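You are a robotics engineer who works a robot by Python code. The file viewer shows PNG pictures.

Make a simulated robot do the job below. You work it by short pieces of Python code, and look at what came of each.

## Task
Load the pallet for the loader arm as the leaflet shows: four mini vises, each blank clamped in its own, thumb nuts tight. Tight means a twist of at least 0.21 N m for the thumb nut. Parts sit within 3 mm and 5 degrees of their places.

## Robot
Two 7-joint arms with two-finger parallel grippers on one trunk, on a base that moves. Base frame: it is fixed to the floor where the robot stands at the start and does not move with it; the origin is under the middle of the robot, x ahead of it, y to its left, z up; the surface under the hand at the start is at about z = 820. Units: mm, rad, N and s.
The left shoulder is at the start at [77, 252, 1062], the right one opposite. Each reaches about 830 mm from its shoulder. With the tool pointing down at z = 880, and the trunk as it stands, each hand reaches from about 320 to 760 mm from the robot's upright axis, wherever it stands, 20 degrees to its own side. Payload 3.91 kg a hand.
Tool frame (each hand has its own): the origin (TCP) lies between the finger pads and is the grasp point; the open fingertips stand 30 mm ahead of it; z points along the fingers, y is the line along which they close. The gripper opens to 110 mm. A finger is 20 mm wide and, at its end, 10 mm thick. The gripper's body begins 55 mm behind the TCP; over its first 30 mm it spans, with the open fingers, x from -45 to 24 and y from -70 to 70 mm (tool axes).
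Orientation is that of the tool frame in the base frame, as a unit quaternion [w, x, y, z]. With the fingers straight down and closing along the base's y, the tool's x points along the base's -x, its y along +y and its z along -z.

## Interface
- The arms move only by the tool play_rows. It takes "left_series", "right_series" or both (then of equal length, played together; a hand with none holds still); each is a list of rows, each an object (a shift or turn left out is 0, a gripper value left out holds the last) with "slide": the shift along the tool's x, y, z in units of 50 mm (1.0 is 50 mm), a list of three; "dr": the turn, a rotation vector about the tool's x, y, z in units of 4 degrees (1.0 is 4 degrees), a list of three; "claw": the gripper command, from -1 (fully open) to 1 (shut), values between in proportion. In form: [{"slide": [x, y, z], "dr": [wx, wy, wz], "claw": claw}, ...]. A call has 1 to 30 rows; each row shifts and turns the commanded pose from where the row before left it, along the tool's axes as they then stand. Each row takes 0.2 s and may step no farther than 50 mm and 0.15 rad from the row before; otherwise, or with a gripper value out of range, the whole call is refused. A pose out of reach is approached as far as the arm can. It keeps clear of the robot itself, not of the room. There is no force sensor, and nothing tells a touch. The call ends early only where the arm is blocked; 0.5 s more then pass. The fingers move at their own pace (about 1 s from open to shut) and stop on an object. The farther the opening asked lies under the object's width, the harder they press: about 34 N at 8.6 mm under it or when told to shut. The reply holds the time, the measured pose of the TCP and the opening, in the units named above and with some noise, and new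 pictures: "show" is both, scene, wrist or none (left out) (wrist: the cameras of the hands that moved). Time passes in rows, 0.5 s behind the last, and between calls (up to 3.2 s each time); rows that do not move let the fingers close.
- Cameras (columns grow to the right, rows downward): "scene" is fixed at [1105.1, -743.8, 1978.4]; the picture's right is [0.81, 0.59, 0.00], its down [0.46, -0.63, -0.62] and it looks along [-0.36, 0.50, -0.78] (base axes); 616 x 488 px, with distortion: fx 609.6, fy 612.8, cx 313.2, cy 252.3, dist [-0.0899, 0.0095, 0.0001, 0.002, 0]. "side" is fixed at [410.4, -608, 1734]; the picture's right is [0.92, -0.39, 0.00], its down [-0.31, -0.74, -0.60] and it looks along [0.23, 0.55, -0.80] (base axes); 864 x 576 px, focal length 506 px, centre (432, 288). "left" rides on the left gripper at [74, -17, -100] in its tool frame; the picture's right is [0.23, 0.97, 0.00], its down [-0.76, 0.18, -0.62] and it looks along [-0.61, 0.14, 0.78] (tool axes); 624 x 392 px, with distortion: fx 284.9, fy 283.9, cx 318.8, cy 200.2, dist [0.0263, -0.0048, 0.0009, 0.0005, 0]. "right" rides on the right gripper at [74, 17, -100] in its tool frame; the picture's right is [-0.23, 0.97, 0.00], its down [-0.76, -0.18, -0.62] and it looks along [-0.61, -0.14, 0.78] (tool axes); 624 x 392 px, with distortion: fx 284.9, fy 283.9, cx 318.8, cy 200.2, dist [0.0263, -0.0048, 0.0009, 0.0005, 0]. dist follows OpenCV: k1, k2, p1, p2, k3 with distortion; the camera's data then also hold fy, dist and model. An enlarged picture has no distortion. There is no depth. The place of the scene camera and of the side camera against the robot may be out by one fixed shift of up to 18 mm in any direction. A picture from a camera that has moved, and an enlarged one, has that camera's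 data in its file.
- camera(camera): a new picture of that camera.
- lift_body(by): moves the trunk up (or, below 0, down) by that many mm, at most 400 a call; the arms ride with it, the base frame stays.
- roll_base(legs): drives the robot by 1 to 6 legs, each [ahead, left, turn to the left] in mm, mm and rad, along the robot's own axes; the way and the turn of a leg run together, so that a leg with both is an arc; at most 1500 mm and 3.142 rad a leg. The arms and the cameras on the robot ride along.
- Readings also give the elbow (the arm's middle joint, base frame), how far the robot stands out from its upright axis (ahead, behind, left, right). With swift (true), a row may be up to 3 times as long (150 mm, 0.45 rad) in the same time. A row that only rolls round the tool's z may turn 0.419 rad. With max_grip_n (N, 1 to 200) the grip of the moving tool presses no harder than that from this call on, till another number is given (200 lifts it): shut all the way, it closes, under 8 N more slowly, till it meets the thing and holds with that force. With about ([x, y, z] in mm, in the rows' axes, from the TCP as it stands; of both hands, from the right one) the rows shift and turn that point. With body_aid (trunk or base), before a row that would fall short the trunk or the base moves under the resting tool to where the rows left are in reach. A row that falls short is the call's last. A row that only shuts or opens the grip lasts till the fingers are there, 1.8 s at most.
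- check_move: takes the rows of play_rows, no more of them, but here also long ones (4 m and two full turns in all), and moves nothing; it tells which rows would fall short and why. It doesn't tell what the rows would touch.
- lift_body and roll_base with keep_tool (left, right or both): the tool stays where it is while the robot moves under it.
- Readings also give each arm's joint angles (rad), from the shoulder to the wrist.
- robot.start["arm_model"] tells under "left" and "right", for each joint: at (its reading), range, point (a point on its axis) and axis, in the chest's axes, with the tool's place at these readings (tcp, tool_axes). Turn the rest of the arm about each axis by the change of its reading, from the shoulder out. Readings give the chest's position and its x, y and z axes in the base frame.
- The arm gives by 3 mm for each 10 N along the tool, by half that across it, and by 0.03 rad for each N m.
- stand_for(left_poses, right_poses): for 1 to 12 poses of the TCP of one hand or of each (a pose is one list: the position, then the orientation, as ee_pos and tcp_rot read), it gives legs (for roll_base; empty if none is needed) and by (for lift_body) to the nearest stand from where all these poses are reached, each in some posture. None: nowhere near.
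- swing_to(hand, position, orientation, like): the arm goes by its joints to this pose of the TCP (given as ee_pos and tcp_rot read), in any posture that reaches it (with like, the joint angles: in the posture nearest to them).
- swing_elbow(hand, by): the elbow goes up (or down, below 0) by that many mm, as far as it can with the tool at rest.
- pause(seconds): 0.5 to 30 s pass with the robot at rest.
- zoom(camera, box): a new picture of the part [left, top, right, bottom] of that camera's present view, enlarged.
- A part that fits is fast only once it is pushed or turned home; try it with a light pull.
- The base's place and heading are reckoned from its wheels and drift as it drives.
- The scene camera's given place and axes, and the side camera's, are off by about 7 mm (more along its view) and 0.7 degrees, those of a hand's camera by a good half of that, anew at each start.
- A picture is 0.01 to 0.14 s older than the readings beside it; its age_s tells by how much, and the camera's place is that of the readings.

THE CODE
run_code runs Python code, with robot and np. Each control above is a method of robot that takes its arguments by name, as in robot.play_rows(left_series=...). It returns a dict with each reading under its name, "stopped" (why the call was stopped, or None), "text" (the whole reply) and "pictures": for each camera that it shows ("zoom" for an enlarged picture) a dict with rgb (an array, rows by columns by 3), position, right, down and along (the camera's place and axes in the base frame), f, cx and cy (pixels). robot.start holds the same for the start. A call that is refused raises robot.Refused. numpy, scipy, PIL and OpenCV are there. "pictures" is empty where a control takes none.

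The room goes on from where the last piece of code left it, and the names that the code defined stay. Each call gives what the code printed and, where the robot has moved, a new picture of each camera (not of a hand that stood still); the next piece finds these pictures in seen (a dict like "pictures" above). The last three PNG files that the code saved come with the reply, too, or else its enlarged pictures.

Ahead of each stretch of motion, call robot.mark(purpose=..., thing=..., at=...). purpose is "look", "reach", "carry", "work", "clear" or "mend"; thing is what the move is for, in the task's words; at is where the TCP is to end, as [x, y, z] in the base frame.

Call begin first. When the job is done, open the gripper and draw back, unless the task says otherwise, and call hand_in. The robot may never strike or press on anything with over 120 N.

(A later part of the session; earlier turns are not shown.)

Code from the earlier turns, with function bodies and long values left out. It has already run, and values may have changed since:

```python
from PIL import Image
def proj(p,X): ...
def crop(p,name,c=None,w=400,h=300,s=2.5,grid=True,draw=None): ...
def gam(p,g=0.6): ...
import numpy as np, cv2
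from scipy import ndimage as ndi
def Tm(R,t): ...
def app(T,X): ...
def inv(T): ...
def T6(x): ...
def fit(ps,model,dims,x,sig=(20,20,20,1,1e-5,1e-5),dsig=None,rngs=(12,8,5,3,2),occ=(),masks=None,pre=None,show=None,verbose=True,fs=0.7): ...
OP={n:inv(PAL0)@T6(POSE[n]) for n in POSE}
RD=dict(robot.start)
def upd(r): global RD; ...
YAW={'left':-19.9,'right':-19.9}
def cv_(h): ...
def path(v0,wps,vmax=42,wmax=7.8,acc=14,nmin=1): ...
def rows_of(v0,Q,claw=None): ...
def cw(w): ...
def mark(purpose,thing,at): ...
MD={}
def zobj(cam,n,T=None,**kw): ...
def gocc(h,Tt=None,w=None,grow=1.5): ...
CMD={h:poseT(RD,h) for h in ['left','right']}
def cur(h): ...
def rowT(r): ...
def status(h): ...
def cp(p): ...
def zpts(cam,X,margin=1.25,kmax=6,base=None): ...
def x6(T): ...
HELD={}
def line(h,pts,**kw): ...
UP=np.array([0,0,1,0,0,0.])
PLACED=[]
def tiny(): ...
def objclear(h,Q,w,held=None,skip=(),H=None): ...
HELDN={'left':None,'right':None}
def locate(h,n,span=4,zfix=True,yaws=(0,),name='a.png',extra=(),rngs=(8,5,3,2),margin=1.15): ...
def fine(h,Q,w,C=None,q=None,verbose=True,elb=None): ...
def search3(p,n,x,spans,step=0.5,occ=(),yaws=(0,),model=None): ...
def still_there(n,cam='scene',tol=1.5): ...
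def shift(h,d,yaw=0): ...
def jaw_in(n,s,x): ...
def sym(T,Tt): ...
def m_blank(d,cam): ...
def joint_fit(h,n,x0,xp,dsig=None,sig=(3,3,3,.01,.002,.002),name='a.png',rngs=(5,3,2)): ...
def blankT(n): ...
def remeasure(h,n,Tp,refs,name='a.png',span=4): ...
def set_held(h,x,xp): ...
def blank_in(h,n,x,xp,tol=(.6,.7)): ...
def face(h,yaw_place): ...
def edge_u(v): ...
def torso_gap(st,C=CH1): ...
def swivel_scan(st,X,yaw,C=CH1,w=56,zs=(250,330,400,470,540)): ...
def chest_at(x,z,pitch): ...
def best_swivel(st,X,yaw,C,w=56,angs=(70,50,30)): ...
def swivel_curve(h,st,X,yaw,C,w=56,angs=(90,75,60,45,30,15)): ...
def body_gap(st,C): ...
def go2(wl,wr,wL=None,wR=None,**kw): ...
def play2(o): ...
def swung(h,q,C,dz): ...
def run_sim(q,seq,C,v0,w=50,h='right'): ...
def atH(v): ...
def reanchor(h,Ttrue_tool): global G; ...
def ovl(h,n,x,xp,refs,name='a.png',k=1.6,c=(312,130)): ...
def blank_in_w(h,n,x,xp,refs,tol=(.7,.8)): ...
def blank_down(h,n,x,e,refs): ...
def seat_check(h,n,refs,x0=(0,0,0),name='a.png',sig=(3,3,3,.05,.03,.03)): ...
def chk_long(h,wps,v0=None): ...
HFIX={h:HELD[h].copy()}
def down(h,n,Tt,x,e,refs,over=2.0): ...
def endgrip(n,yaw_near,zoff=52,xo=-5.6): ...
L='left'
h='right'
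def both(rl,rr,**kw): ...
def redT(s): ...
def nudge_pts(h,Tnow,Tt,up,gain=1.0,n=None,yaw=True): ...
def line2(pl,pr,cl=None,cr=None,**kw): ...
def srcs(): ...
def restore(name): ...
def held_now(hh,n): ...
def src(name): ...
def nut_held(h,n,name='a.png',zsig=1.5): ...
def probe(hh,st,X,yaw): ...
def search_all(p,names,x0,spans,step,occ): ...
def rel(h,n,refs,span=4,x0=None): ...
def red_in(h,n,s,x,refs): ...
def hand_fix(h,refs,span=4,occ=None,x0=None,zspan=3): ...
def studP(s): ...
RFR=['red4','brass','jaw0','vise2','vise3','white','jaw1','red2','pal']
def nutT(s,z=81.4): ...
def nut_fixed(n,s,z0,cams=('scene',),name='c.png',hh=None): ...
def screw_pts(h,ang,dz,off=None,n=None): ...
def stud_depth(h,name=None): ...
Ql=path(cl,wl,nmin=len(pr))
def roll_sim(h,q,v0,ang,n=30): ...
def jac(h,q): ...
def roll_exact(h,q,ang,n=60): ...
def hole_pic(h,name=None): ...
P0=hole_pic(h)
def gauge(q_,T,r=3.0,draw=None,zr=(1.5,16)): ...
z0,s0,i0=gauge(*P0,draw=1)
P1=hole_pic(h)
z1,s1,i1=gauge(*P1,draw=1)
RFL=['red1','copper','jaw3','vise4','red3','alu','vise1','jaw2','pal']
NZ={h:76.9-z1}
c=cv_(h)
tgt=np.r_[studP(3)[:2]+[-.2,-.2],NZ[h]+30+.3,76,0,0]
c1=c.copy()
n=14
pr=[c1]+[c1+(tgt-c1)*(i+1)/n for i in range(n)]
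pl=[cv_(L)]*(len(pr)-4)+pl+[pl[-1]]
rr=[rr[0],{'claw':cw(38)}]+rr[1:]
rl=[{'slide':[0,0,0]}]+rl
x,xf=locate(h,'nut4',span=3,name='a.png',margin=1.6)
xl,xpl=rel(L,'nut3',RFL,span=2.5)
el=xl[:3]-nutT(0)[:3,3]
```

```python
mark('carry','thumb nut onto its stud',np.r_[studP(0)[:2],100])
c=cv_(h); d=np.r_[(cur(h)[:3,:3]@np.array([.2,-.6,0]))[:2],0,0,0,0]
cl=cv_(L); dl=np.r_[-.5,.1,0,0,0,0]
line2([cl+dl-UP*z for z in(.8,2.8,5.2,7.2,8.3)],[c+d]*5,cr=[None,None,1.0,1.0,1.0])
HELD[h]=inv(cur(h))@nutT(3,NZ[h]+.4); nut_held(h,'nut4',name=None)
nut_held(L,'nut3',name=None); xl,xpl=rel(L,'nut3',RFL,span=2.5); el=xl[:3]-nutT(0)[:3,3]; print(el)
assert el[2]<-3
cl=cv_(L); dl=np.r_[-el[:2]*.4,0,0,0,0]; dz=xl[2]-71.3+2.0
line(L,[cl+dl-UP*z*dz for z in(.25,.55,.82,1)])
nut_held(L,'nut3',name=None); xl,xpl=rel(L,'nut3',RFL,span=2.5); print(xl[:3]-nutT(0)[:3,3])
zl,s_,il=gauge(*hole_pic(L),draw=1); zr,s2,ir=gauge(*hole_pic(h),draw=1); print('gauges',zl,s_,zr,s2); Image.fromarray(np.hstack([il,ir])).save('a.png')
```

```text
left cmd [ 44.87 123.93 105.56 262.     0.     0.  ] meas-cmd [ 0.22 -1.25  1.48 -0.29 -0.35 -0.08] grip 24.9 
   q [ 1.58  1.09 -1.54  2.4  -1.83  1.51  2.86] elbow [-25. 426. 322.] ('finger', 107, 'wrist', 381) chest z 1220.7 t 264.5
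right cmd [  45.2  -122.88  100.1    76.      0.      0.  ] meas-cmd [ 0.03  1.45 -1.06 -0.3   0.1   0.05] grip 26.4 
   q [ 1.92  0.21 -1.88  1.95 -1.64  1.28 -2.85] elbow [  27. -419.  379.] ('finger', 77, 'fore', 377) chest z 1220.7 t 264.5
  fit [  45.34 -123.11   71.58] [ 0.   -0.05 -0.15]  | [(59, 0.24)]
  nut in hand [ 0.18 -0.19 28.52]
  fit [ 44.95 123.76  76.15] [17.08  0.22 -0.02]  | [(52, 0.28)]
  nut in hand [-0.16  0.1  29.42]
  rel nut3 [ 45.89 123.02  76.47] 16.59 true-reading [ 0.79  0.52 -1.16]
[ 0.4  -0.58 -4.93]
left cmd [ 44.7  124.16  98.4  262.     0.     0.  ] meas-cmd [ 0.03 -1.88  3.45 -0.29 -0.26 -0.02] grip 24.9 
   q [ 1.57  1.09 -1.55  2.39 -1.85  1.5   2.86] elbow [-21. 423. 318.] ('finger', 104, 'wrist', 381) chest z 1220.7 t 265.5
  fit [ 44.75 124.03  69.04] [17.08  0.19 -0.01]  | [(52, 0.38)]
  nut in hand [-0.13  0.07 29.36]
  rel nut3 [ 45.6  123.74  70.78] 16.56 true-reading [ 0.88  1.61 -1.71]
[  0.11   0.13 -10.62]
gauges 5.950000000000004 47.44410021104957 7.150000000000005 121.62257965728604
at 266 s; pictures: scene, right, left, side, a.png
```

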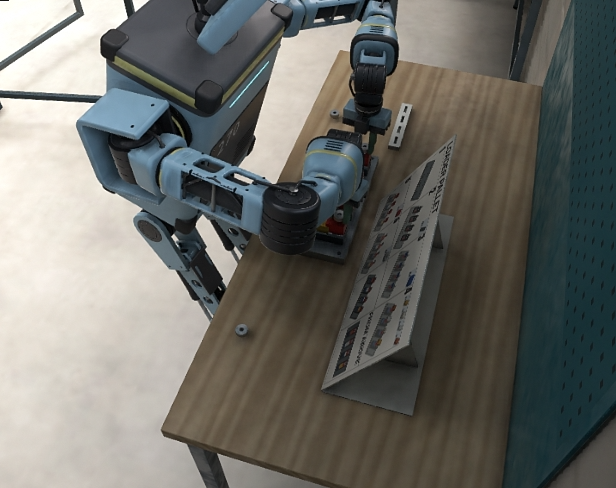

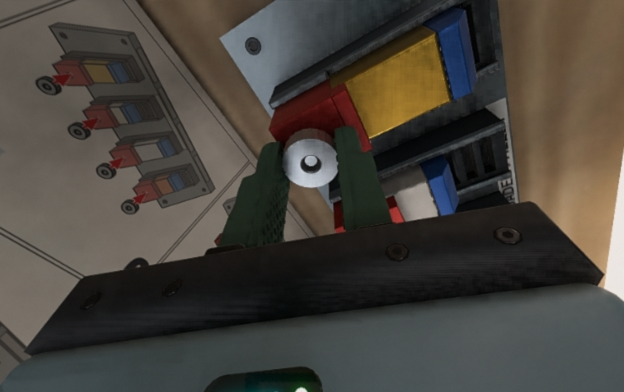

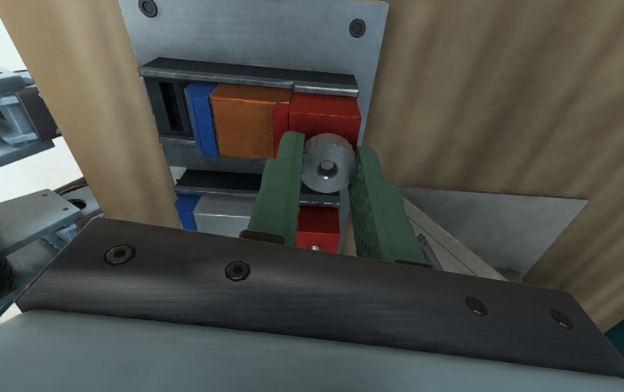

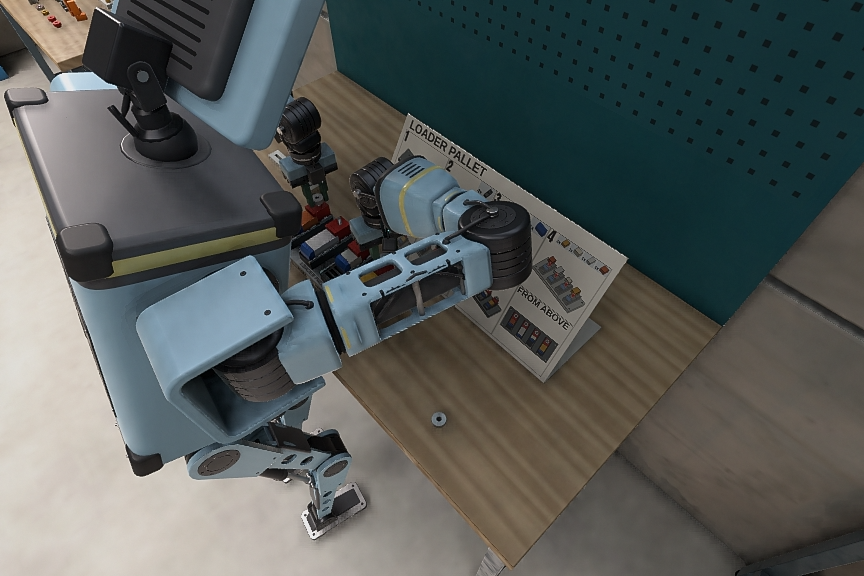

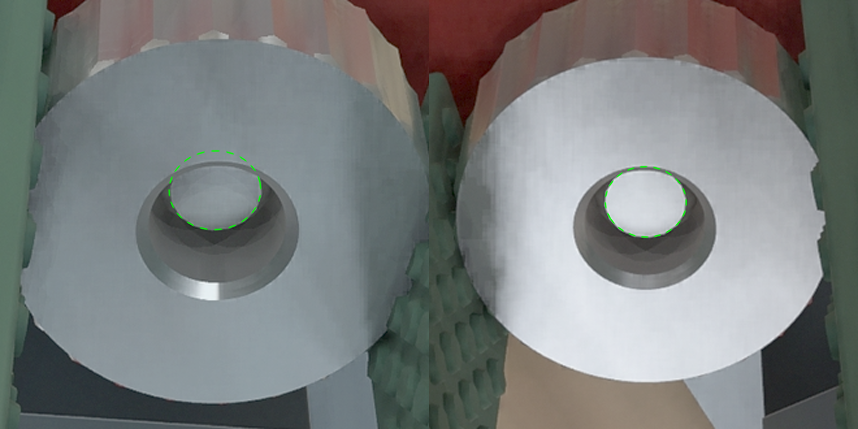

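```python
STILL={'slide':[0,0,0]}
def run2(R,**kw):
    "R: rows per hand; pads the shorter, checks, plays"
    n=max(len(r_) for r_ in R.values()); R={k:r_+[STILL]*(n-len(r_)) for k,r_ in R.items()}
    t=robot.check_move(**{k+'_series':r_ for k,r_ in R.items()})['text']; assert t=='every row is in reach',t
    r=upd(robot.play_rows(**{k+'_series':r_ for k,r_ in R.items()},**kw))
    for k,r_ in R.items():
        for row in r_: YAW[k]=cv_(k)[3]; CMD[k]=CMD[k]@rowT(row); cv_(k)
        status(k)
    if r['stopped']: print(r['text'])
    return r
GZ={}
def read_nuts(hs,name='a.png'):
    ims=[]
    for k in hs:
        nut_held(k,HELDN[k],name=None); z,s_,im=gauge(*hole_pic(k),draw=1,zr=(4,15)); GZ.setdefault(HELDN[k],[]).append(round(float(z),2)); ims.append(im); print('  gauge',HELDN[k],GZ[HELDN[k]],round(s_))
    Image.fromarray(np.hstack(ims)).save(name)
GZ={'nut4':[5.95,7.12],'nut3':[5.95]}
mark('work','thumb nuts on the brass and copper vises',cv_(h))
R={h:rows_of(cv_(h),np.array(screw_pts(h,-326,1.13))),L:rows_of(cv_(L),np.array(screw_pts(L,-326,1.0)))}
run2(R); read_nuts([L,h])
```

```text
right cmd [  45.2  -122.88   98.97 -250.      0.      0.  ] meas-cmd [ 0.12  0.25 -1.13 -0.46 -0.24 -0.08] grip 24.9 
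   q [ 1.68  0.26 -1.66  1.94 -1.79  1.52  2.81] elbow [  19. -427.  314.] ('finger', 77, 'wrist', 381) chest z 1223.0 t 268.9
left cmd [ 44.7  124.16  97.4  -64.     0.     0.  ] meas-cmd [-0.9  -0.91  2.75 -0.31 -0.24 -0.09] grip 24.9 
   q [ 1.87  1.06 -1.9   2.38 -1.81  1.34 -2.79] elbow [-11. 417. 366.] ('finger', 113, 'wrist', 381) chest z 1223.0 t 268.9
  fit [ 44.84 124.08  68.1 ] [51.08  0.22 -0.12]  | [(52, 0.54)]
  nut in hand [-0.13  0.08 29.3 ]
  gauge nut3 [5.95, 7.1] 124
  fit [  44.97 -122.58   71.84] [34.   -0.06  0.06]  | [(40, 0.41)]
  nut in hand [-0.37  0.11 27.13]
  gauge nut4 [5.95, 7.12, 8.5] 112
at 269 s; pictures: scene, right, left, side, a.png
```

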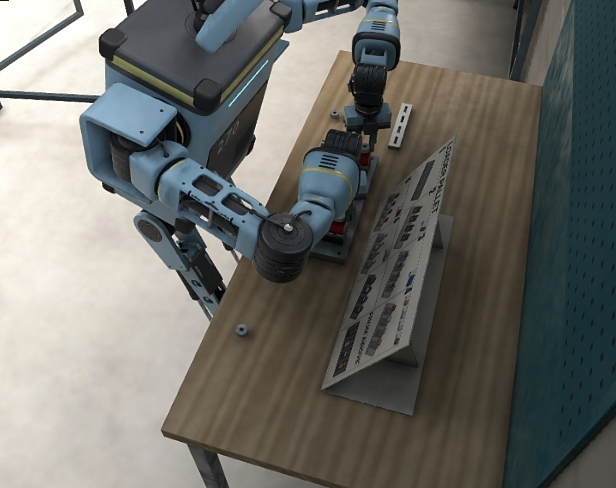

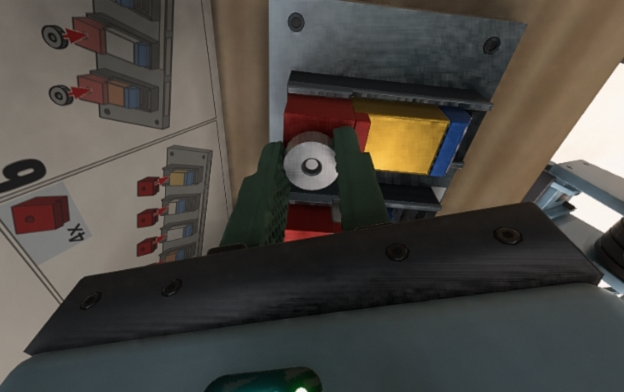

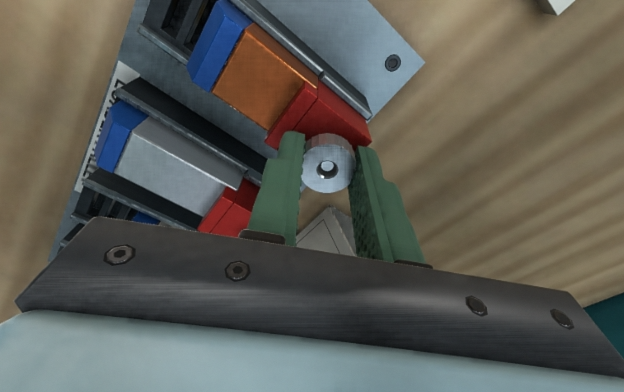

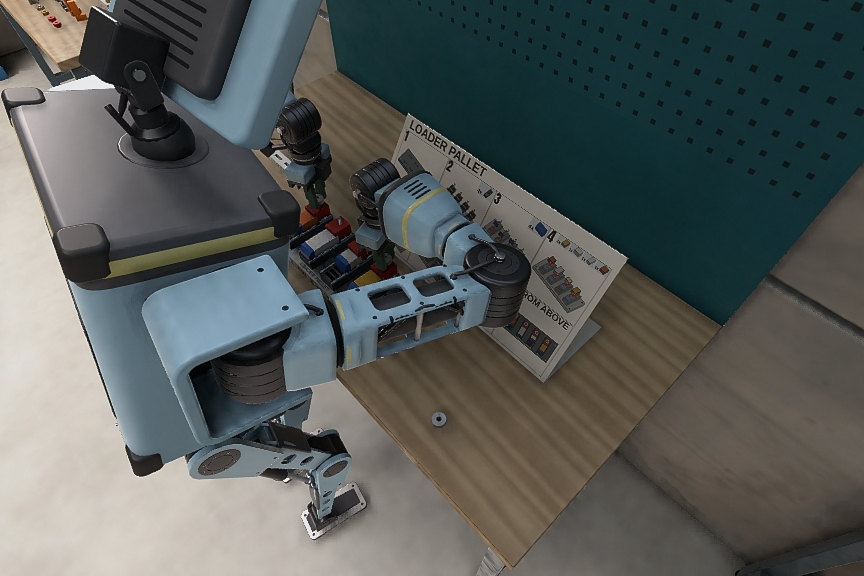

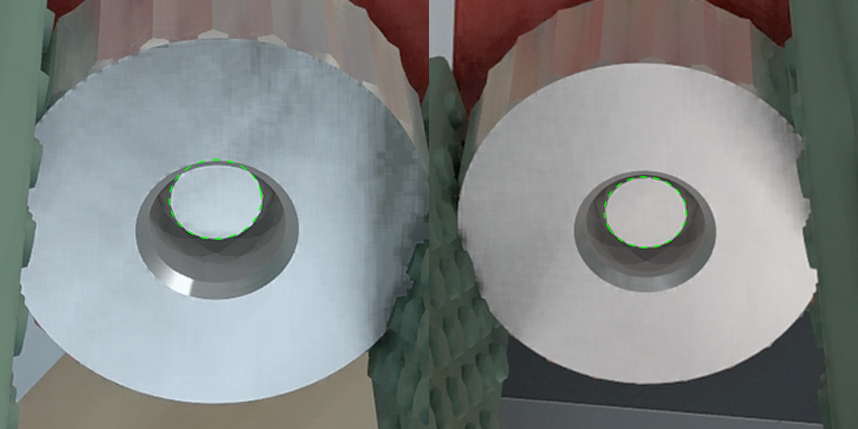

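```python
STN={'nut4':3,'nut3':0}
def rewind(hs,ang=326,up=None):
    R={}
    for k in hs:
        c=cv_(k); t=c.copy(); t[3]+=ang; t[2]+=(up or {}).get(k,0); n=int(np.ceil(ang/23.9)); pts=[c+(t-c)*(i+1)/n for i in range(n)]
        for p_ in pts: p_[2]=t[2]
        R[k]=[{'claw':cw(38)}]+rows_of(c,np.array(pts))
    run2(R); off={}
    for k in hs:
        n=HELDN[k]; T=cur(k)@HFIX[k]; T[:3,3]=app(cur(k),[0,0,29.3]); q_=cp(zobj(k,n,T,margin=1.6,kmax=5)); x0=x6(T); x0[4:]=0
        x0=search3(q_,n,x0,(3,3,0),.4,gocc(k))
        xx,_=fit([q_],*MD[n],x0,sig=(3,3,2,1e-5,.005,.005),rngs=(8,5,3,2),occ=gocc(k),verbose=False); H_=inv(cur(k))@T6(xx); off[k]=H_[:3,3]; HELD[k]=H_; print('  nut in the open',k,'hand',off[k])
    return off
def stroke(hs,off,ang=326,dz=None,gain=.7):
    R={}
    for k in hs:
        c=cv_(k); o_=np.r_[off[k][:2]*gain,np.clip(off[k][2]-29.5,-1,1)*.7]; o_[abs(o_)<.35]=0
        c1=c.copy(); c1[:3]+=cur(k)[:3,:3]@o_; HELD[k][:3,3]-=o_
        a=ang[k] if isinstance(ang,dict) else ang; n=int(np.ceil(a/23.9)); d_=a/360*1.25 if dz is None else dz[k]
        pts=[c1+np.r_[0,0,-d_,-a,0,0]*(i+1)/n for i in range(n)]
        R[k]=rows_of(c,np.array([c1]))+[{'claw':1.0}]+rows_of(c1,np.array(pts))
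    if all(np.abs(r_[0]['slide']).max()<1e-6 for r_ in R.values()): R={k:r_[1:] for k,r_ in R.items()}
    run2(R); read_nuts(hs)
off=rewind([L,h],up={L:2.0,h:.3})
assert all(np.hypot(*o_[:2])<3 for o_ in off.values())
stroke([L,h],off)
```

```text
Traceback (most recent call last):
  File "code176", line 25, in <module>
    off=rewind([L,h],up={L:2.0,h:.3})
  File "code176", line 9, in rewind
    run2(R); off={}
    ~~~~^^^
  File "code175", line 7, in run2
    r=upd(robot.play_rows(**{k+'_series':r_ for k,r_ in R.items()},**kw))
          ~~~~~~~~~~~~~~~^^^^^^^^^^^^^^^^^^^^^^^^^^^^^^^^^^^^^^^^^^^^^^^
Refused: row 2 steps farther than a row can; nothing moved
at 269 s; pictures: scene, side
```

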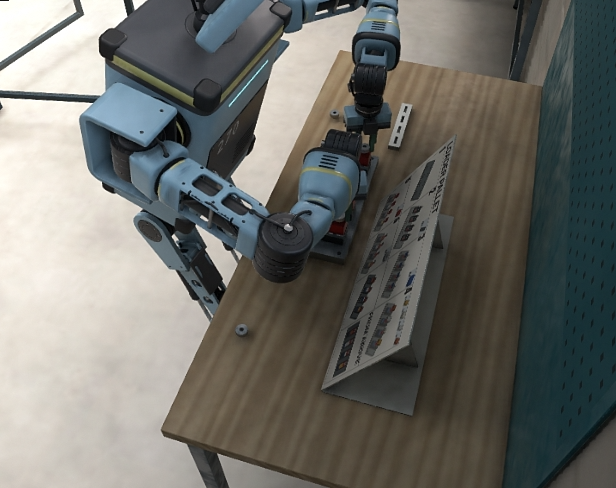

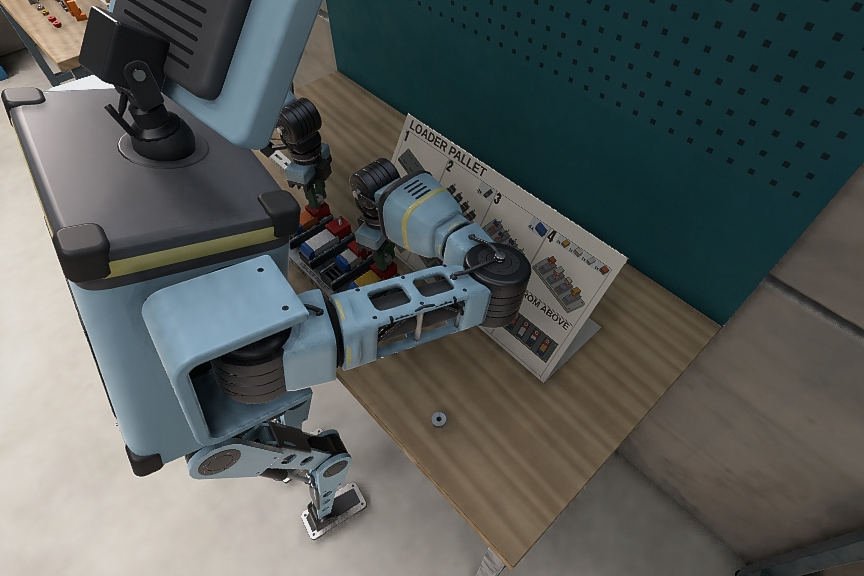

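```python
def rewind(hs,ang=326,up=None):
    R={}
    for k in hs:
        c=cv_(k); t=c.copy(); t[3]+=ang; t[2]+=(up or {}).get(k,0); n=int(np.ceil(ang/23.9)); pts=[c+(t-c)*(i+1)/n for i in range(n)]
        for i,p_ in enumerate(pts): p_[2]=c[2]+np.clip(t[2]-c[2],-.33*(i+1),.33*(i+1))
        R[k]=[{'claw':cw(38)}]+rows_of(c,np.array(pts))
    run2(R); off={}
    for k in hs:
        n=HELDN[k]; T=cur(k)@HFIX[k]; T[:3,3]=app(cur(k),[0,0,29.3]); q_=cp(zobj(k,n,T,margin=1.6,kmax=5)); x0=x6(T); x0[4:]=0
        x0=search3(q_,n,x0,(3,3,0),.4,gocc(k))
        xx,_=fit([q_],*MD[n],x0,sig=(3,3,2,1e-5,.005,.005),rngs=(8,5,3,2),occ=gocc(k),verbose=False); H_=inv(cur(k))@T6(xx); off[k]=H_[:3,3].copy(); HELD[k]=H_; print('  nut in the open',k,'hand',off[k])
    return off
off=rewind([L,h],up={L:2.0,h:.3})
assert all(np.hypot(*o_[:2])<3 for o_ in off.values())
stroke([L,h],off)
```

```text
left cmd [ 44.7  124.16  99.4  262.     0.     0.  ] meas-cmd [-0.85 -1.67  0.75 -0.04 -0.14 -0.22] grip 38.2 
   q [ 1.57  1.08 -1.57  2.39 -1.86  1.49  2.88] elbow [-25. 424. 321.] ('finger', 101, 'wrist', 384) chest z 1220.1 t 272.6
right cmd [  45.2  -122.88   99.27   76.      0.      0.  ] meas-cmd [-0.76  0.46 -0.33 -0.3   0.21 -0.15] grip 38.3 
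   q [ 1.92  0.21 -1.88  1.95 -1.64  1.27 -2.85] elbow [  29. -416.  381.] ('finger', 73, 'fore', 380) chest z 1220.1 t 272.6
  nut in the open left hand [ 0.31  0.53 29.65]
  nut in the open right hand [-0.54 -0.84 28.89]
left cmd [ 45.07 124.11  98.26 -64.     0.     0.  ] meas-cmd [-1.01 -0.74  1.28 -0.56 -0.48 -0.19] grip 25.2 
   q [ 1.87  1.06 -1.9   2.39 -1.82  1.34 -2.79] elbow [-13. 419. 367.] ('finger', 114, 'wrist', 384) chest z 1220.1 t 276.5
right cmd [  45.86 -122.66   98.57 -250.      0.      0.  ] meas-cmd [-0.92  1.33 -0.52 -0.31  0.08  0.08] grip 26.5 
   q [ 1.68  0.26 -1.66  1.94 -1.78  1.51  2.8 ] elbow [  19. -429.  309.] ('finger', 77, 'wrist', 382) chest z 1220.1 t 276.5
  fit [ 45.48 123.62  68.39] [51.08  0.25 -0.17]  | [(55, 0.28)]
  nut in hand [-0.62  0.15 29.87]
  gauge nut3 [5.95, 7.1, 8.3] 152
  fit [  45.83 -122.22   69.55] [34.   -0.13 -0.12]  | [(58, 0.32)]
  nut in hand [-0.42 -0.12 29.02]
  gauge nut4 [5.95, 7.12, 8.5, 9.35] 108
at 276 s; pictures: scene, side, a.png
```

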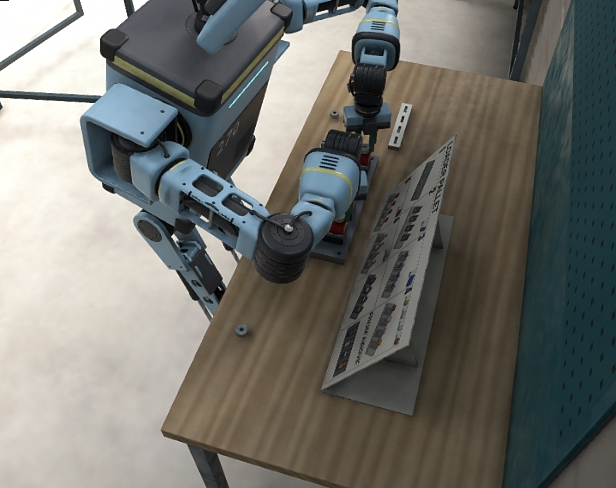

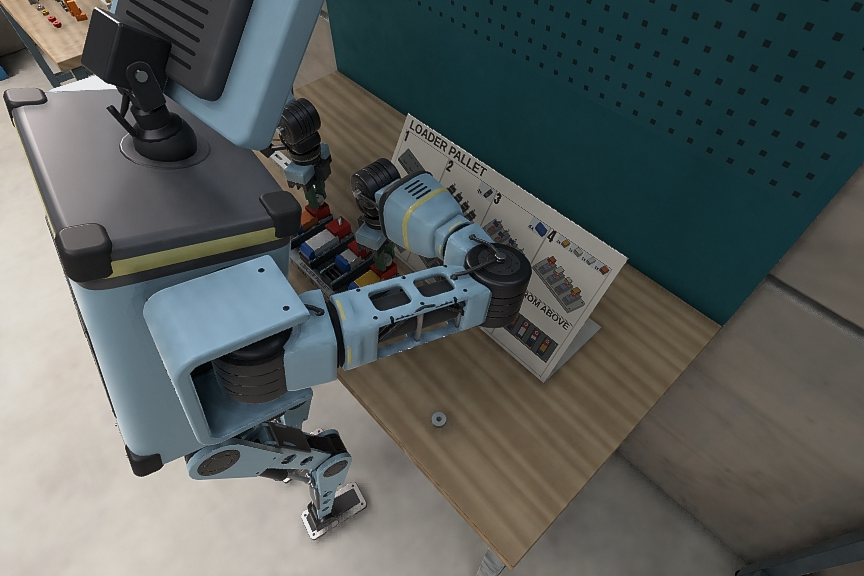

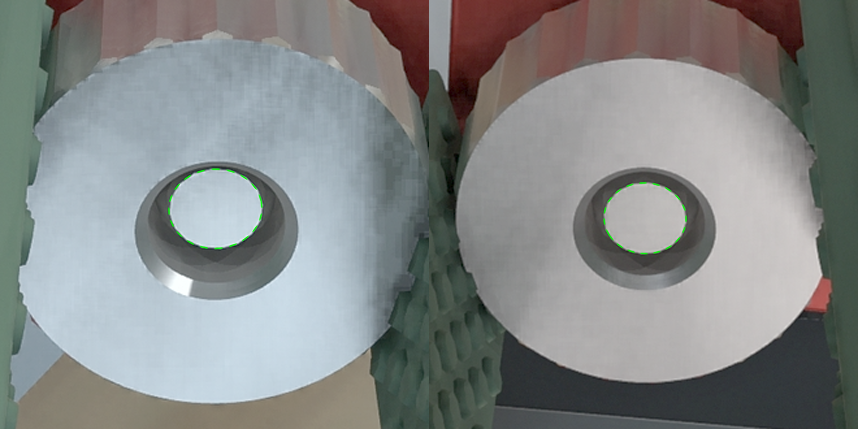

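```python
off=rewind([L,h])
assert all(np.hypot(*o_[:2])<3 for o_ in off.values())
stroke([L,h],off,gain=.5)
print(RD['left_joint angles'],RD['right_joint angles'])
```

```text
left cmd [ 45.07 124.11  98.26 262.     0.     0.  ] meas-cmd [-0.67  0.2   2.38 -0.29 -0.45 -0.14] grip 38.3 
   q [ 1.57  1.09 -1.57  2.39 -1.86  1.49  2.86] elbow [-29. 425. 324.] ('finger', 101, 'wrist', 383) chest z 1221.8 t 280.3
right cmd [  45.86 -122.66   98.57   76.      0.      0.  ] meas-cmd [-0.2   2.13 -2.02 -0.06  0.16 -0.05] grip 37.5 
   q [ 1.91  0.21 -1.88  1.94 -1.65  1.27 -2.85] elbow [  28. -415.  375.] ('finger', 72, 'fore', 379) chest z 1221.8 t 280.3
  nut in the open left hand [-1.29  0.22 30.28]
  nut in the open right hand [ 0.81 -0.77 28.17]
left cmd [ 44.98 123.47  96.59 -64.     0.     0.  ] meas-cmd [-1.23 -0.09  1.06 -0.31 -0.56 -0.11] grip 26.3 
   q [ 1.88  1.06 -1.92  2.38 -1.82  1.33 -2.79] elbow [-11. 418. 366.] ('finger', 111, 'wrist', 381) chest z 1221.0 t 284.2
right cmd [  46.14 -123.14   98.13 -250.      0.      0.  ] meas-cmd [-0.33  2.14 -1.79 -0.31  0.24  0.24] grip 27.1 
   q [ 1.68  0.26 -1.66  1.94 -1.79  1.51  2.8 ] elbow [  20. -430.  312.] ('finger', 75, 'wrist', 380) chest z 1221.0 t 284.2
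  fit [ 45.22 123.39  67.21] [51.08  0.21 -0.19]  | [(58, 0.27)]
  nut in hand [-0.18  0.18 29.37]
  gauge nut3 [5.95, 7.1, 8.3, 9.4] 143
  fit [  46.52 -123.71   69.11] [34.   -0.14 -0.09]  | [(59, 0.12)]
  nut in hand [ 0.66 -0.17 29.03]
  gauge nut4 [5.95, 7.12, 8.5, 9.35, 10.55] 122
[1.881, 1.058, -1.918, 2.382, -1.817, 1.328, -2.787] [1.679, 0.257, -1.655, 1.943, -1.789, 1.513, 2.803]
at 284 s; pictures: scene, side, a.png
```

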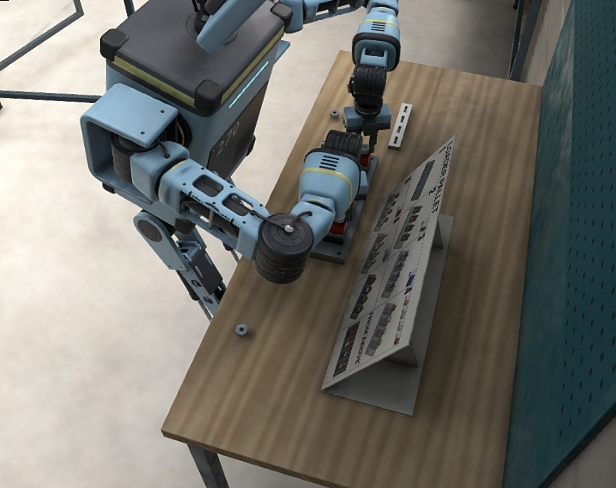

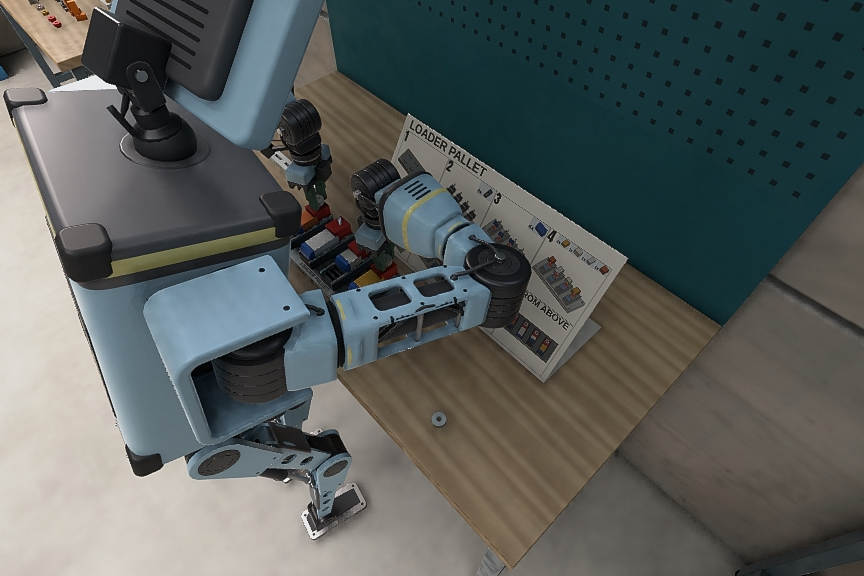

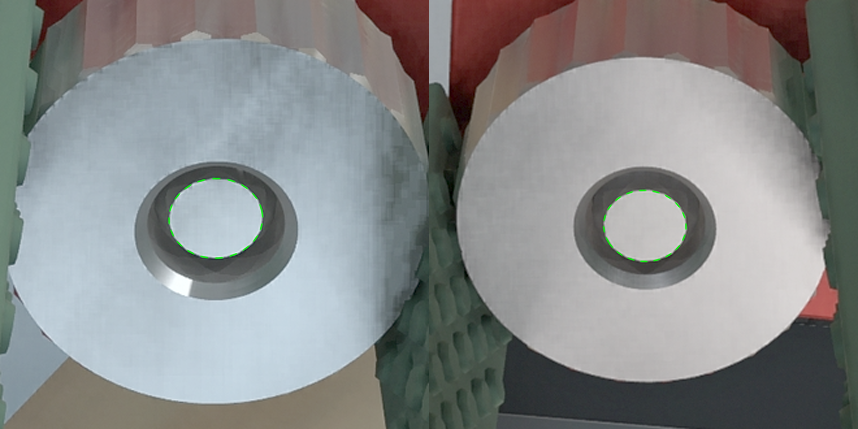

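```python
def stroke(hs,off,ang=326,dz=None,gain=.6,close=True,thr=1.3):
    R={}
    for k in hs:
        c=cv_(k); o_=np.zeros(3)
        if off is not None:
            if np.hypot(*off[k][:2])>thr: o_[:2]=off[k][:2]*gain
            if abs(off[k][2]-29.4)>1.3: o_[2]=np.clip(off[k][2]-29.4,-1.5,1.5)*gain
        c1=c.copy(); c1[:3]+=cur(k)[:3,:3]@o_; HELD[k][:3,3]-=o_
        a=ang[k] if isinstance(ang,dict) else ang; n=int(np.ceil(a/23.9)); d_=a/360*1.25 if dz is None else dz[k]
        pts=[c1+np.r_[0,0,-d_,-a,0,0]*(i+1)/n for i in range(n)]
        R[k]=rows_of(c,np.array([c1]))+([{'claw':1.0}] if close else [])+rows_of(c1,np.array(pts))
    if all(np.abs(r_[0]['slide']).max()<1e-6 for r_ in R.values()): R={k:r_[1:] for k,r_ in R.items()}
    run2(R); read_nuts(hs)
off=rewind([L,h])
assert all(np.hypot(*o_[:2])<3 for o_ in off.values())
stroke([L,h],off)
print(RD['left_joint angles'],RD['right_joint angles'])
```

```text
left cmd [ 44.98 123.47  96.59 262.     0.     0.  ] meas-cmd [-0.73 -0.17  0.86 -0.13 -0.45 -0.14] grip 38.4 
   q [ 1.57  1.08 -1.57  2.38 -1.86  1.48  2.87] elbow [-24. 423. 319.] ('finger', 98, 'wrist', 381) chest z 1220.8 t 288.1
right cmd [  46.14 -123.14   98.13   76.      0.      0.  ] meas-cmd [ 0.72  2.4  -1.89 -0.3   0.15  0.21] grip 38.1 
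   q [ 1.92  0.21 -1.89  1.94 -1.64  1.26 -2.86] elbow [  27. -415.  380.] ('finger', 69, 'fore', 376) chest z 1220.8 t 288.1
  nut in the open left hand [-0.17 -0.7  29.12]
  nut in the open right hand [ 1.55  1.12 29.18]
left cmd [ 44.98 123.47  95.45 -64.     0.     0.  ] meas-cmd [ 0.05 -1.83  0.79 -0.31 -0.25  0.07] grip 26.8 
   q [ 1.87  1.05 -1.92  2.38 -1.82  1.33 -2.78] elbow [-12. 419. 367.] ('finger', 112, 'wrist', 382) chest z 1222.5 t 291.9
right cmd [  45.26 -123.88   97.   -250.      0.      0.  ] meas-cmd [-0.34  1.6  -1.56  0.56 -0.    0.16] grip 26.9 
   q [ 1.69  0.26 -1.67  1.94 -1.78  1.5   2.79] elbow [  15. -427.  310.] ('finger', 76, 'wrist', 381) chest z 1222.5 t 291.9
  fit [ 45.16 123.41  66.36] [51.08  0.12 -0.15]  | [(59, 0.37)]
  nut in hand [-0.14  0.14 29.1 ]
  gauge nut3 [5.95, 7.1, 8.3, 9.4, 10.5] 143
  fit [  45.64 -124.47   69.19] [34.   -0.02 -0.15]  | [(59, 0.28)]
  nut in hand [ 0.68 -0.16 27.81]
  gauge nut4 [5.95, 7.12, 8.5, 9.35, 10.55, 11.05] 110
[1.874, 1.052, -1.92, 2.377, -1.82, 1.328, -2.784] [1.686, 0.255, -1.67, 1.939, -1.785, 1.501, 2.787]
at 292 s; pictures: scene, side, a.png
```

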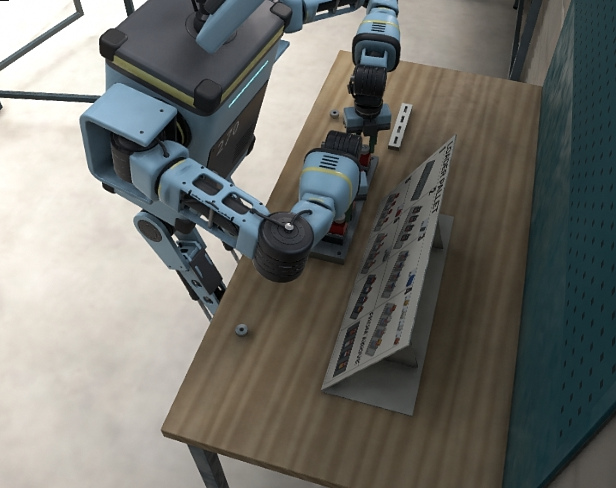

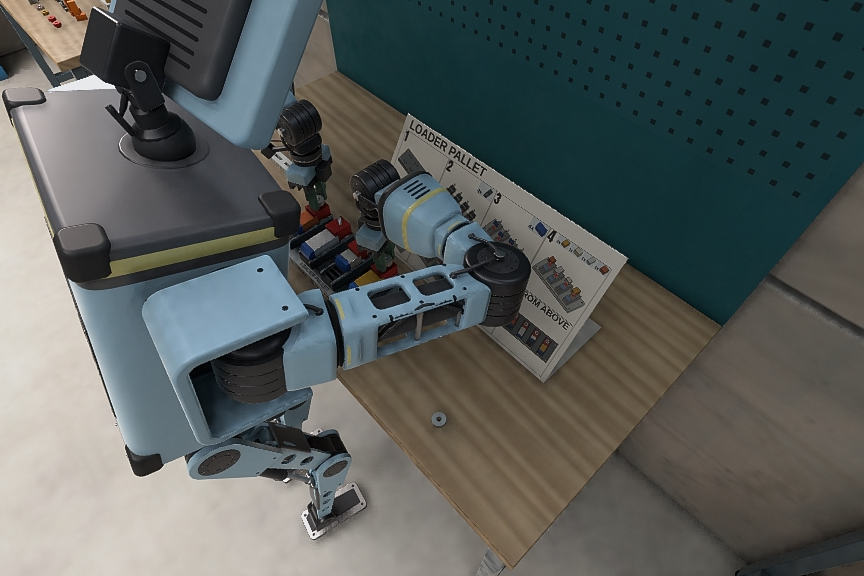

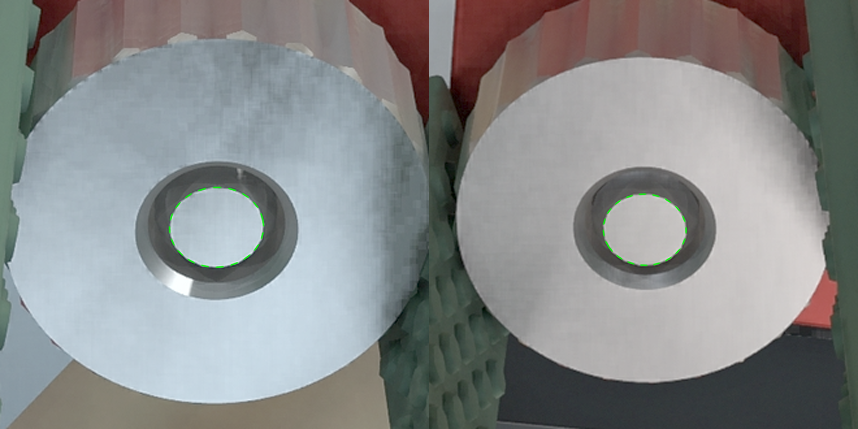

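```python
print(still_there('nut1'), still_there('nut1','side'), OP['nut1'][:3,3])
cr=cv_(h); gn=np.r_[OP['nut1'][:2,3],11.5,-100,0,0]
wr=[cr+UP*42,[25,-240,135,-195],[-45,-375,85,-130],gn+np.r_[6,-2,36,-3,0,0]]
Qr=path(cr,wr); print(len(Qr)); objclear(h,Qr,46); out,q=fine(h,Qr,46); out,q=fine(h,path(Qr[-1],[gn]),46,q=q)
r=chk_long(h,list(Qr)+[gn+UP*15,gn])
tiny()
```

```text
there? nut1 [-0.07  0.03] 85 105
  there? nut1 [-0.01  0.1 ] 88 105
True True [ -90.36 -431.69  -17.92]
23
 gaps [(19.1, 'vise2'), (20.6, 'red4'), (24.4, 'nut1'), (33.6, 'brass')] leaflet 78
 leaflet: hand [ 71.  85.  88.  91.  95.  99. 104. 109. 112. 113. 115. 116. 117. 120. 125. 132. 137. 139. 142. 147. 152. 157. 159.] 
          arm [142. 154. 157. 160. 162. 165. 167. 169. 172. 175. 179. 183. 187. 191. 196. 201. 206. 211. 216. 221. 225. 228. 230.] 
 wall 374.0 err 0.0 q [ 1.71  1.4  -1.99  2.45 -2.05  1.24 -0.33] elbow [-258. -663.  350.]
 leaflet: hand [159. 160. 161.] 
          arm [226. 219. 216.] 
 wall 524.0 err 0.0 q [ 1.63  1.35 -2.04  2.4  -2.16  1.16 -0.33] elbow [-246. -660.  339.]
every row is in reach
at 292 s; pictures: scene, side, z.png
```

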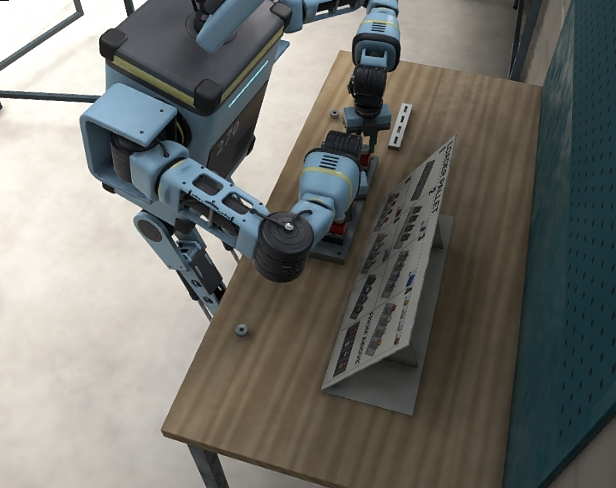

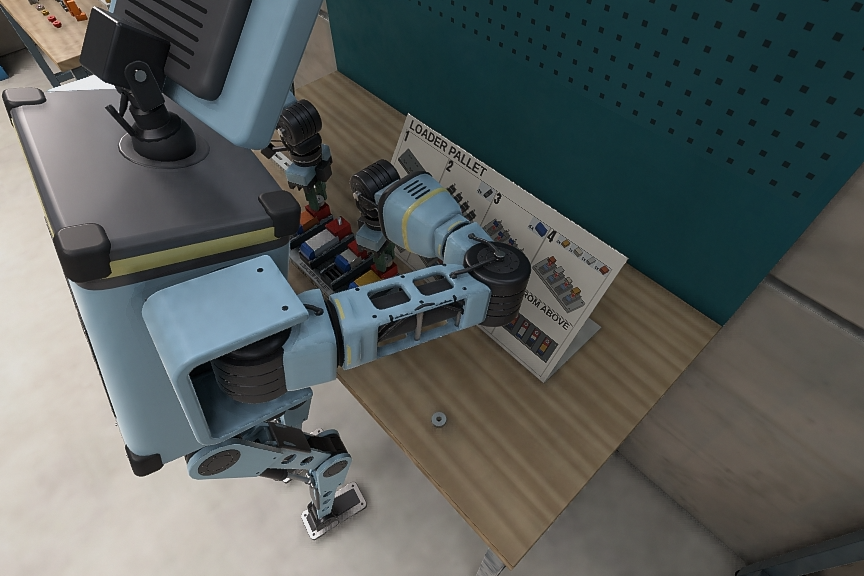

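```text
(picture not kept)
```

```python
def last_rows(k,ang,dz,pre=None):
    c=cv_(k); t=c.copy(); t[3]+=ang; n=int(np.ceil(ang/23.9))
    back=rows_of(c,np.array([c+(t-c)*(i+1)/n for i in range(n)])); fw=rows_of(t,np.array([t+np.r_[0,0,-dz,-ang,0,0]*(i+1)/n for i in range(n)]))
    return [{'claw':cw(38)}]+back+[STILL,{'slide':[0,0,0],'claw':1.0},STILL,STILL]+fw
OP['nut4']=nutT(3,65.85); HELDN[h]=None; PLACED.append('nut4')
mark('reach','thumb nut',gn)
R={L:last_rows(L,225,.55),h:[{'claw':cw(46)}]+rows_of(cr,Qr)}; print({k:len(v_) for k,v_ in R.items()})
run2(R); read_nuts([L]); print(RD['left_joint angles'])
x,xf=locate(h,'nut1',span=8,name='b.png',margin=2.0)
```

```text
{'left': 25, 'right': 24}
left cmd [ 44.98 123.47  94.9  -64.     0.     0.  ] meas-cmd [ 1.13 -1.8   0.64  0.05 -0.49 -0.03] grip 26.7 
   q [ 1.87  1.05 -1.92  2.38 -1.83  1.32 -2.78] elbow [ -9. 415. 365.] ('finger', 111, 'wrist', 382) chest z 1223.0 t 297.7
right cmd [ -84.36 -433.69   47.5  -103.      0.      0.  ] meas-cmd [-2.37  2.9  -0.56 -0.57  0.05 -0.1 ] grip 45.8 
   q [ 1.71  1.39 -2.    2.46 -2.06  1.24 -0.3 ] elbow [-256. -665.  350.] ('finger', 163, 'wrist', 517) chest z 1223.0 t 297.7
  fit [ 45.11 123.58  66.67] [51.08  0.09 -0.17]  | [(59, 0.21)]
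  nut in hand [ 0.03  0.17 28.23]
  gauge nut3 [5.95, 7.1, 8.3, 9.4, 10.5, 11.1] 129
[1.869, 1.052, -1.923, 2.375, -1.826, 1.321, -2.777]
  fit [ -88.24 -435.75  -15.81] [-19.92  -0.01   0.01]  | [(101, 0.31)]
  locate nut1 z fixed [ 1.65 -4.75  0.  ] 0.0  z free [ 2.11 -4.06  2.11]
at 298 s; pictures: scene, right, side, a.png, b.png
```

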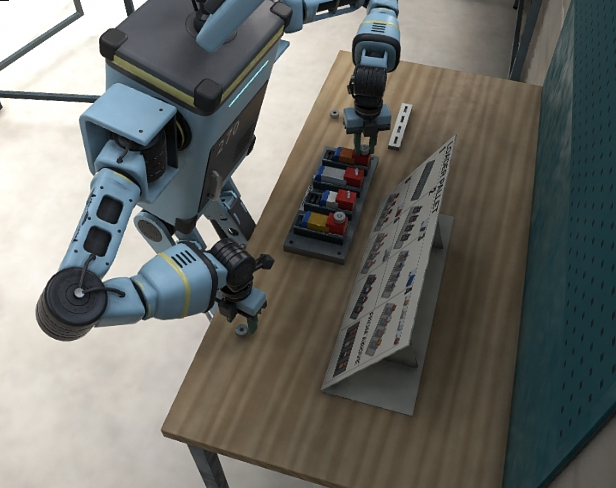

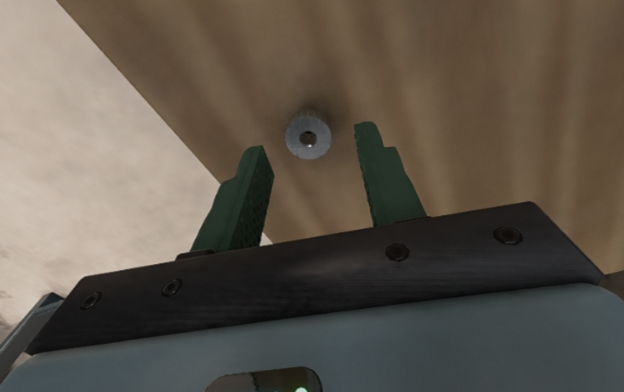

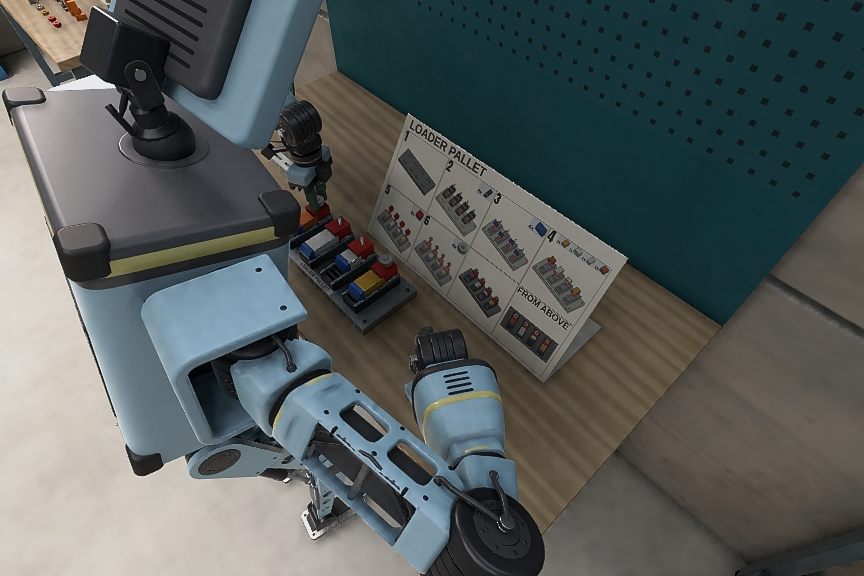

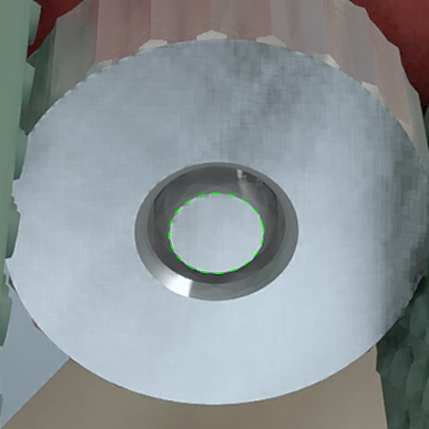

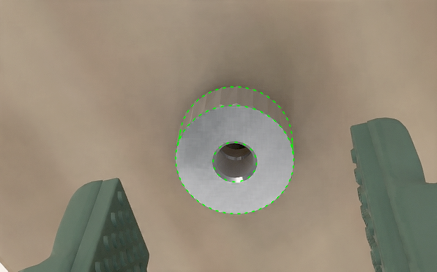

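```python
def band(k):
    "the knurl's rim, unwrapped by the angle in the hand's frame"
    T=cur(k)@Tm(np.diag([1.,-1,-1]),HELD[k][:3,3]); q_=cp(zpts(k,app(T,[[15,-14,0],[15,14,0],[0,14,11],[0,-14,11]]),margin=1.1)); im=np.asarray(q_['rgb'],float)
    cam=app(inv(T),q_['position']); a0=np.degrees(np.arctan2(cam[1],cam[0])); an=np.radians(np.round(a0)+np.arange(-55,55.01,.2))
    rows_=[]
    for r_,z in [(13.5,z) for z in np.arange(1,11,.15)]+[(r_,11) for r_ in np.arange(13.5,11.5,-.1)]:
        uv=proj(q_,app(T,np.c_[r_*np.cos(an),r_*np.sin(an),np.full(len(an),z)])); rows_.append(np.stack([ndi.map_coordinates(im[...,i],[uv[:,1],uv[:,0]],order=1,mode='nearest') for i in range(3)],-1))
    return np.degrees(an),np.array(rows_)
an,B0=band(L)
Image.fromarray(np.clip((B0-B0.min())/(B0.max()-B0.min())*255,0,255).astype(np.uint8)).resize((551*2,87*3)).save('a.png')
s_=B0[10:55].mean((0,2)); g_=np.abs(np.gradient(ndi.gaussian_filter1d(s_,1)))
for per in(360/n_ for n_ in(12,16,18,20,22,24,28,30,32,36,40,48)): print(round(360/per),round(abs((g_*np.exp(2j*np.pi*an/per)).sum())/g_.sum(),2),end='; ')
```

```text
12 0.15; 16 0.14; 18 0.12; 20 0.26; 22 0.26; 24 0.12; 28 0.01; 30 0.07; 32 0.08; 36 0.07; 40 0.19; 48 0.2;
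at 298 s; pictures: a.png
```

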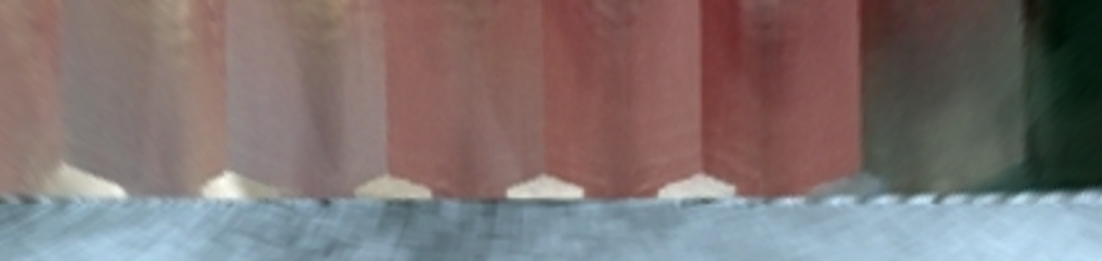

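```python
shift(h,[-1.9,4.4,-1.0]); gn=np.r_[OP['nut1'][:2,3],11.5,-103,0,0]
Qr=path(cv_(h),[gn+UP*18,gn],vmax=18,acc=9); c=cv_(L)
mark('work','thumb nut on the copper vise',c)
run2({L:rows_of(c,np.array([c+np.r_[0,0,0,-8*(i+1)/3,0,0] for i in range(3)])),h:rows_of(cv_(h),Qr)}); print(RD['left_joint angles'])
nut_held(L,'nut3',name=None); an1,B1=band(L)
nb=lambda B: np.clip((B-B.min())/(B.max()-B.min())*255,0,255).astype(np.uint8)
Image.fromarray(np.vstack([nb(B0),nb(B1)])).resize((551*2,87*6)).save('a.png'); print(an[0],an1[0])
x,xf=locate(h,'nut1',span=3,name='b.png',margin=1.6); print((inv(cur(h))@T6(x))[:3,3],(inv(cur(h))@T6(xf))[:3,3])
```

```text
left cmd [ 44.98 123.47  94.9  -72.     0.     0.  ] meas-cmd [-0.14 -0.59  1.04  0.15 -0.41 -0.07] grip 27.1 
   q [ 1.87  1.05 -1.93  2.38 -1.83  1.32 -2.91] elbow [-14. 415. 367.] ('finger', 110, 'wrist', 383) chest z 1223.0 t 299.3
right cmd [ -90.36 -431.69   11.5  -103.      0.      0.  ] meas-cmd [-0.88 -3.32 -0.66 -0.57  0.05 -0.1 ] grip 45.8 
   q [ 1.62  1.36 -2.04  2.4  -2.17  1.15 -0.28] elbow [-247. -662.  342.] ('finger', 162, 'wrist', 520) chest z 1223.0 t 299.3
[1.873, 1.054, -1.929, 2.379, -1.831, 1.321, -2.913]
  fit [ 45.37 122.77  66.64] [43.08  0.2  -0.13]  | [(59, 0.29)]
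  nut in hand [-0.79  0.16 28.26]
-39.0 -39.0
  fit [ -90.24 -429.91  -16.05] [-19.92  -0.01   0.01]  | [(98, 0.37)]
  locate nut1 z fixed [-0.38  1.12  0.  ] 0.0  z free [0.12 1.78 1.87]
[ 1.   -0.62 29.42] [ 1.76 -0.28 27.55]
at 299 s; pictures: scene, right, left, side, a.png, b.png
```

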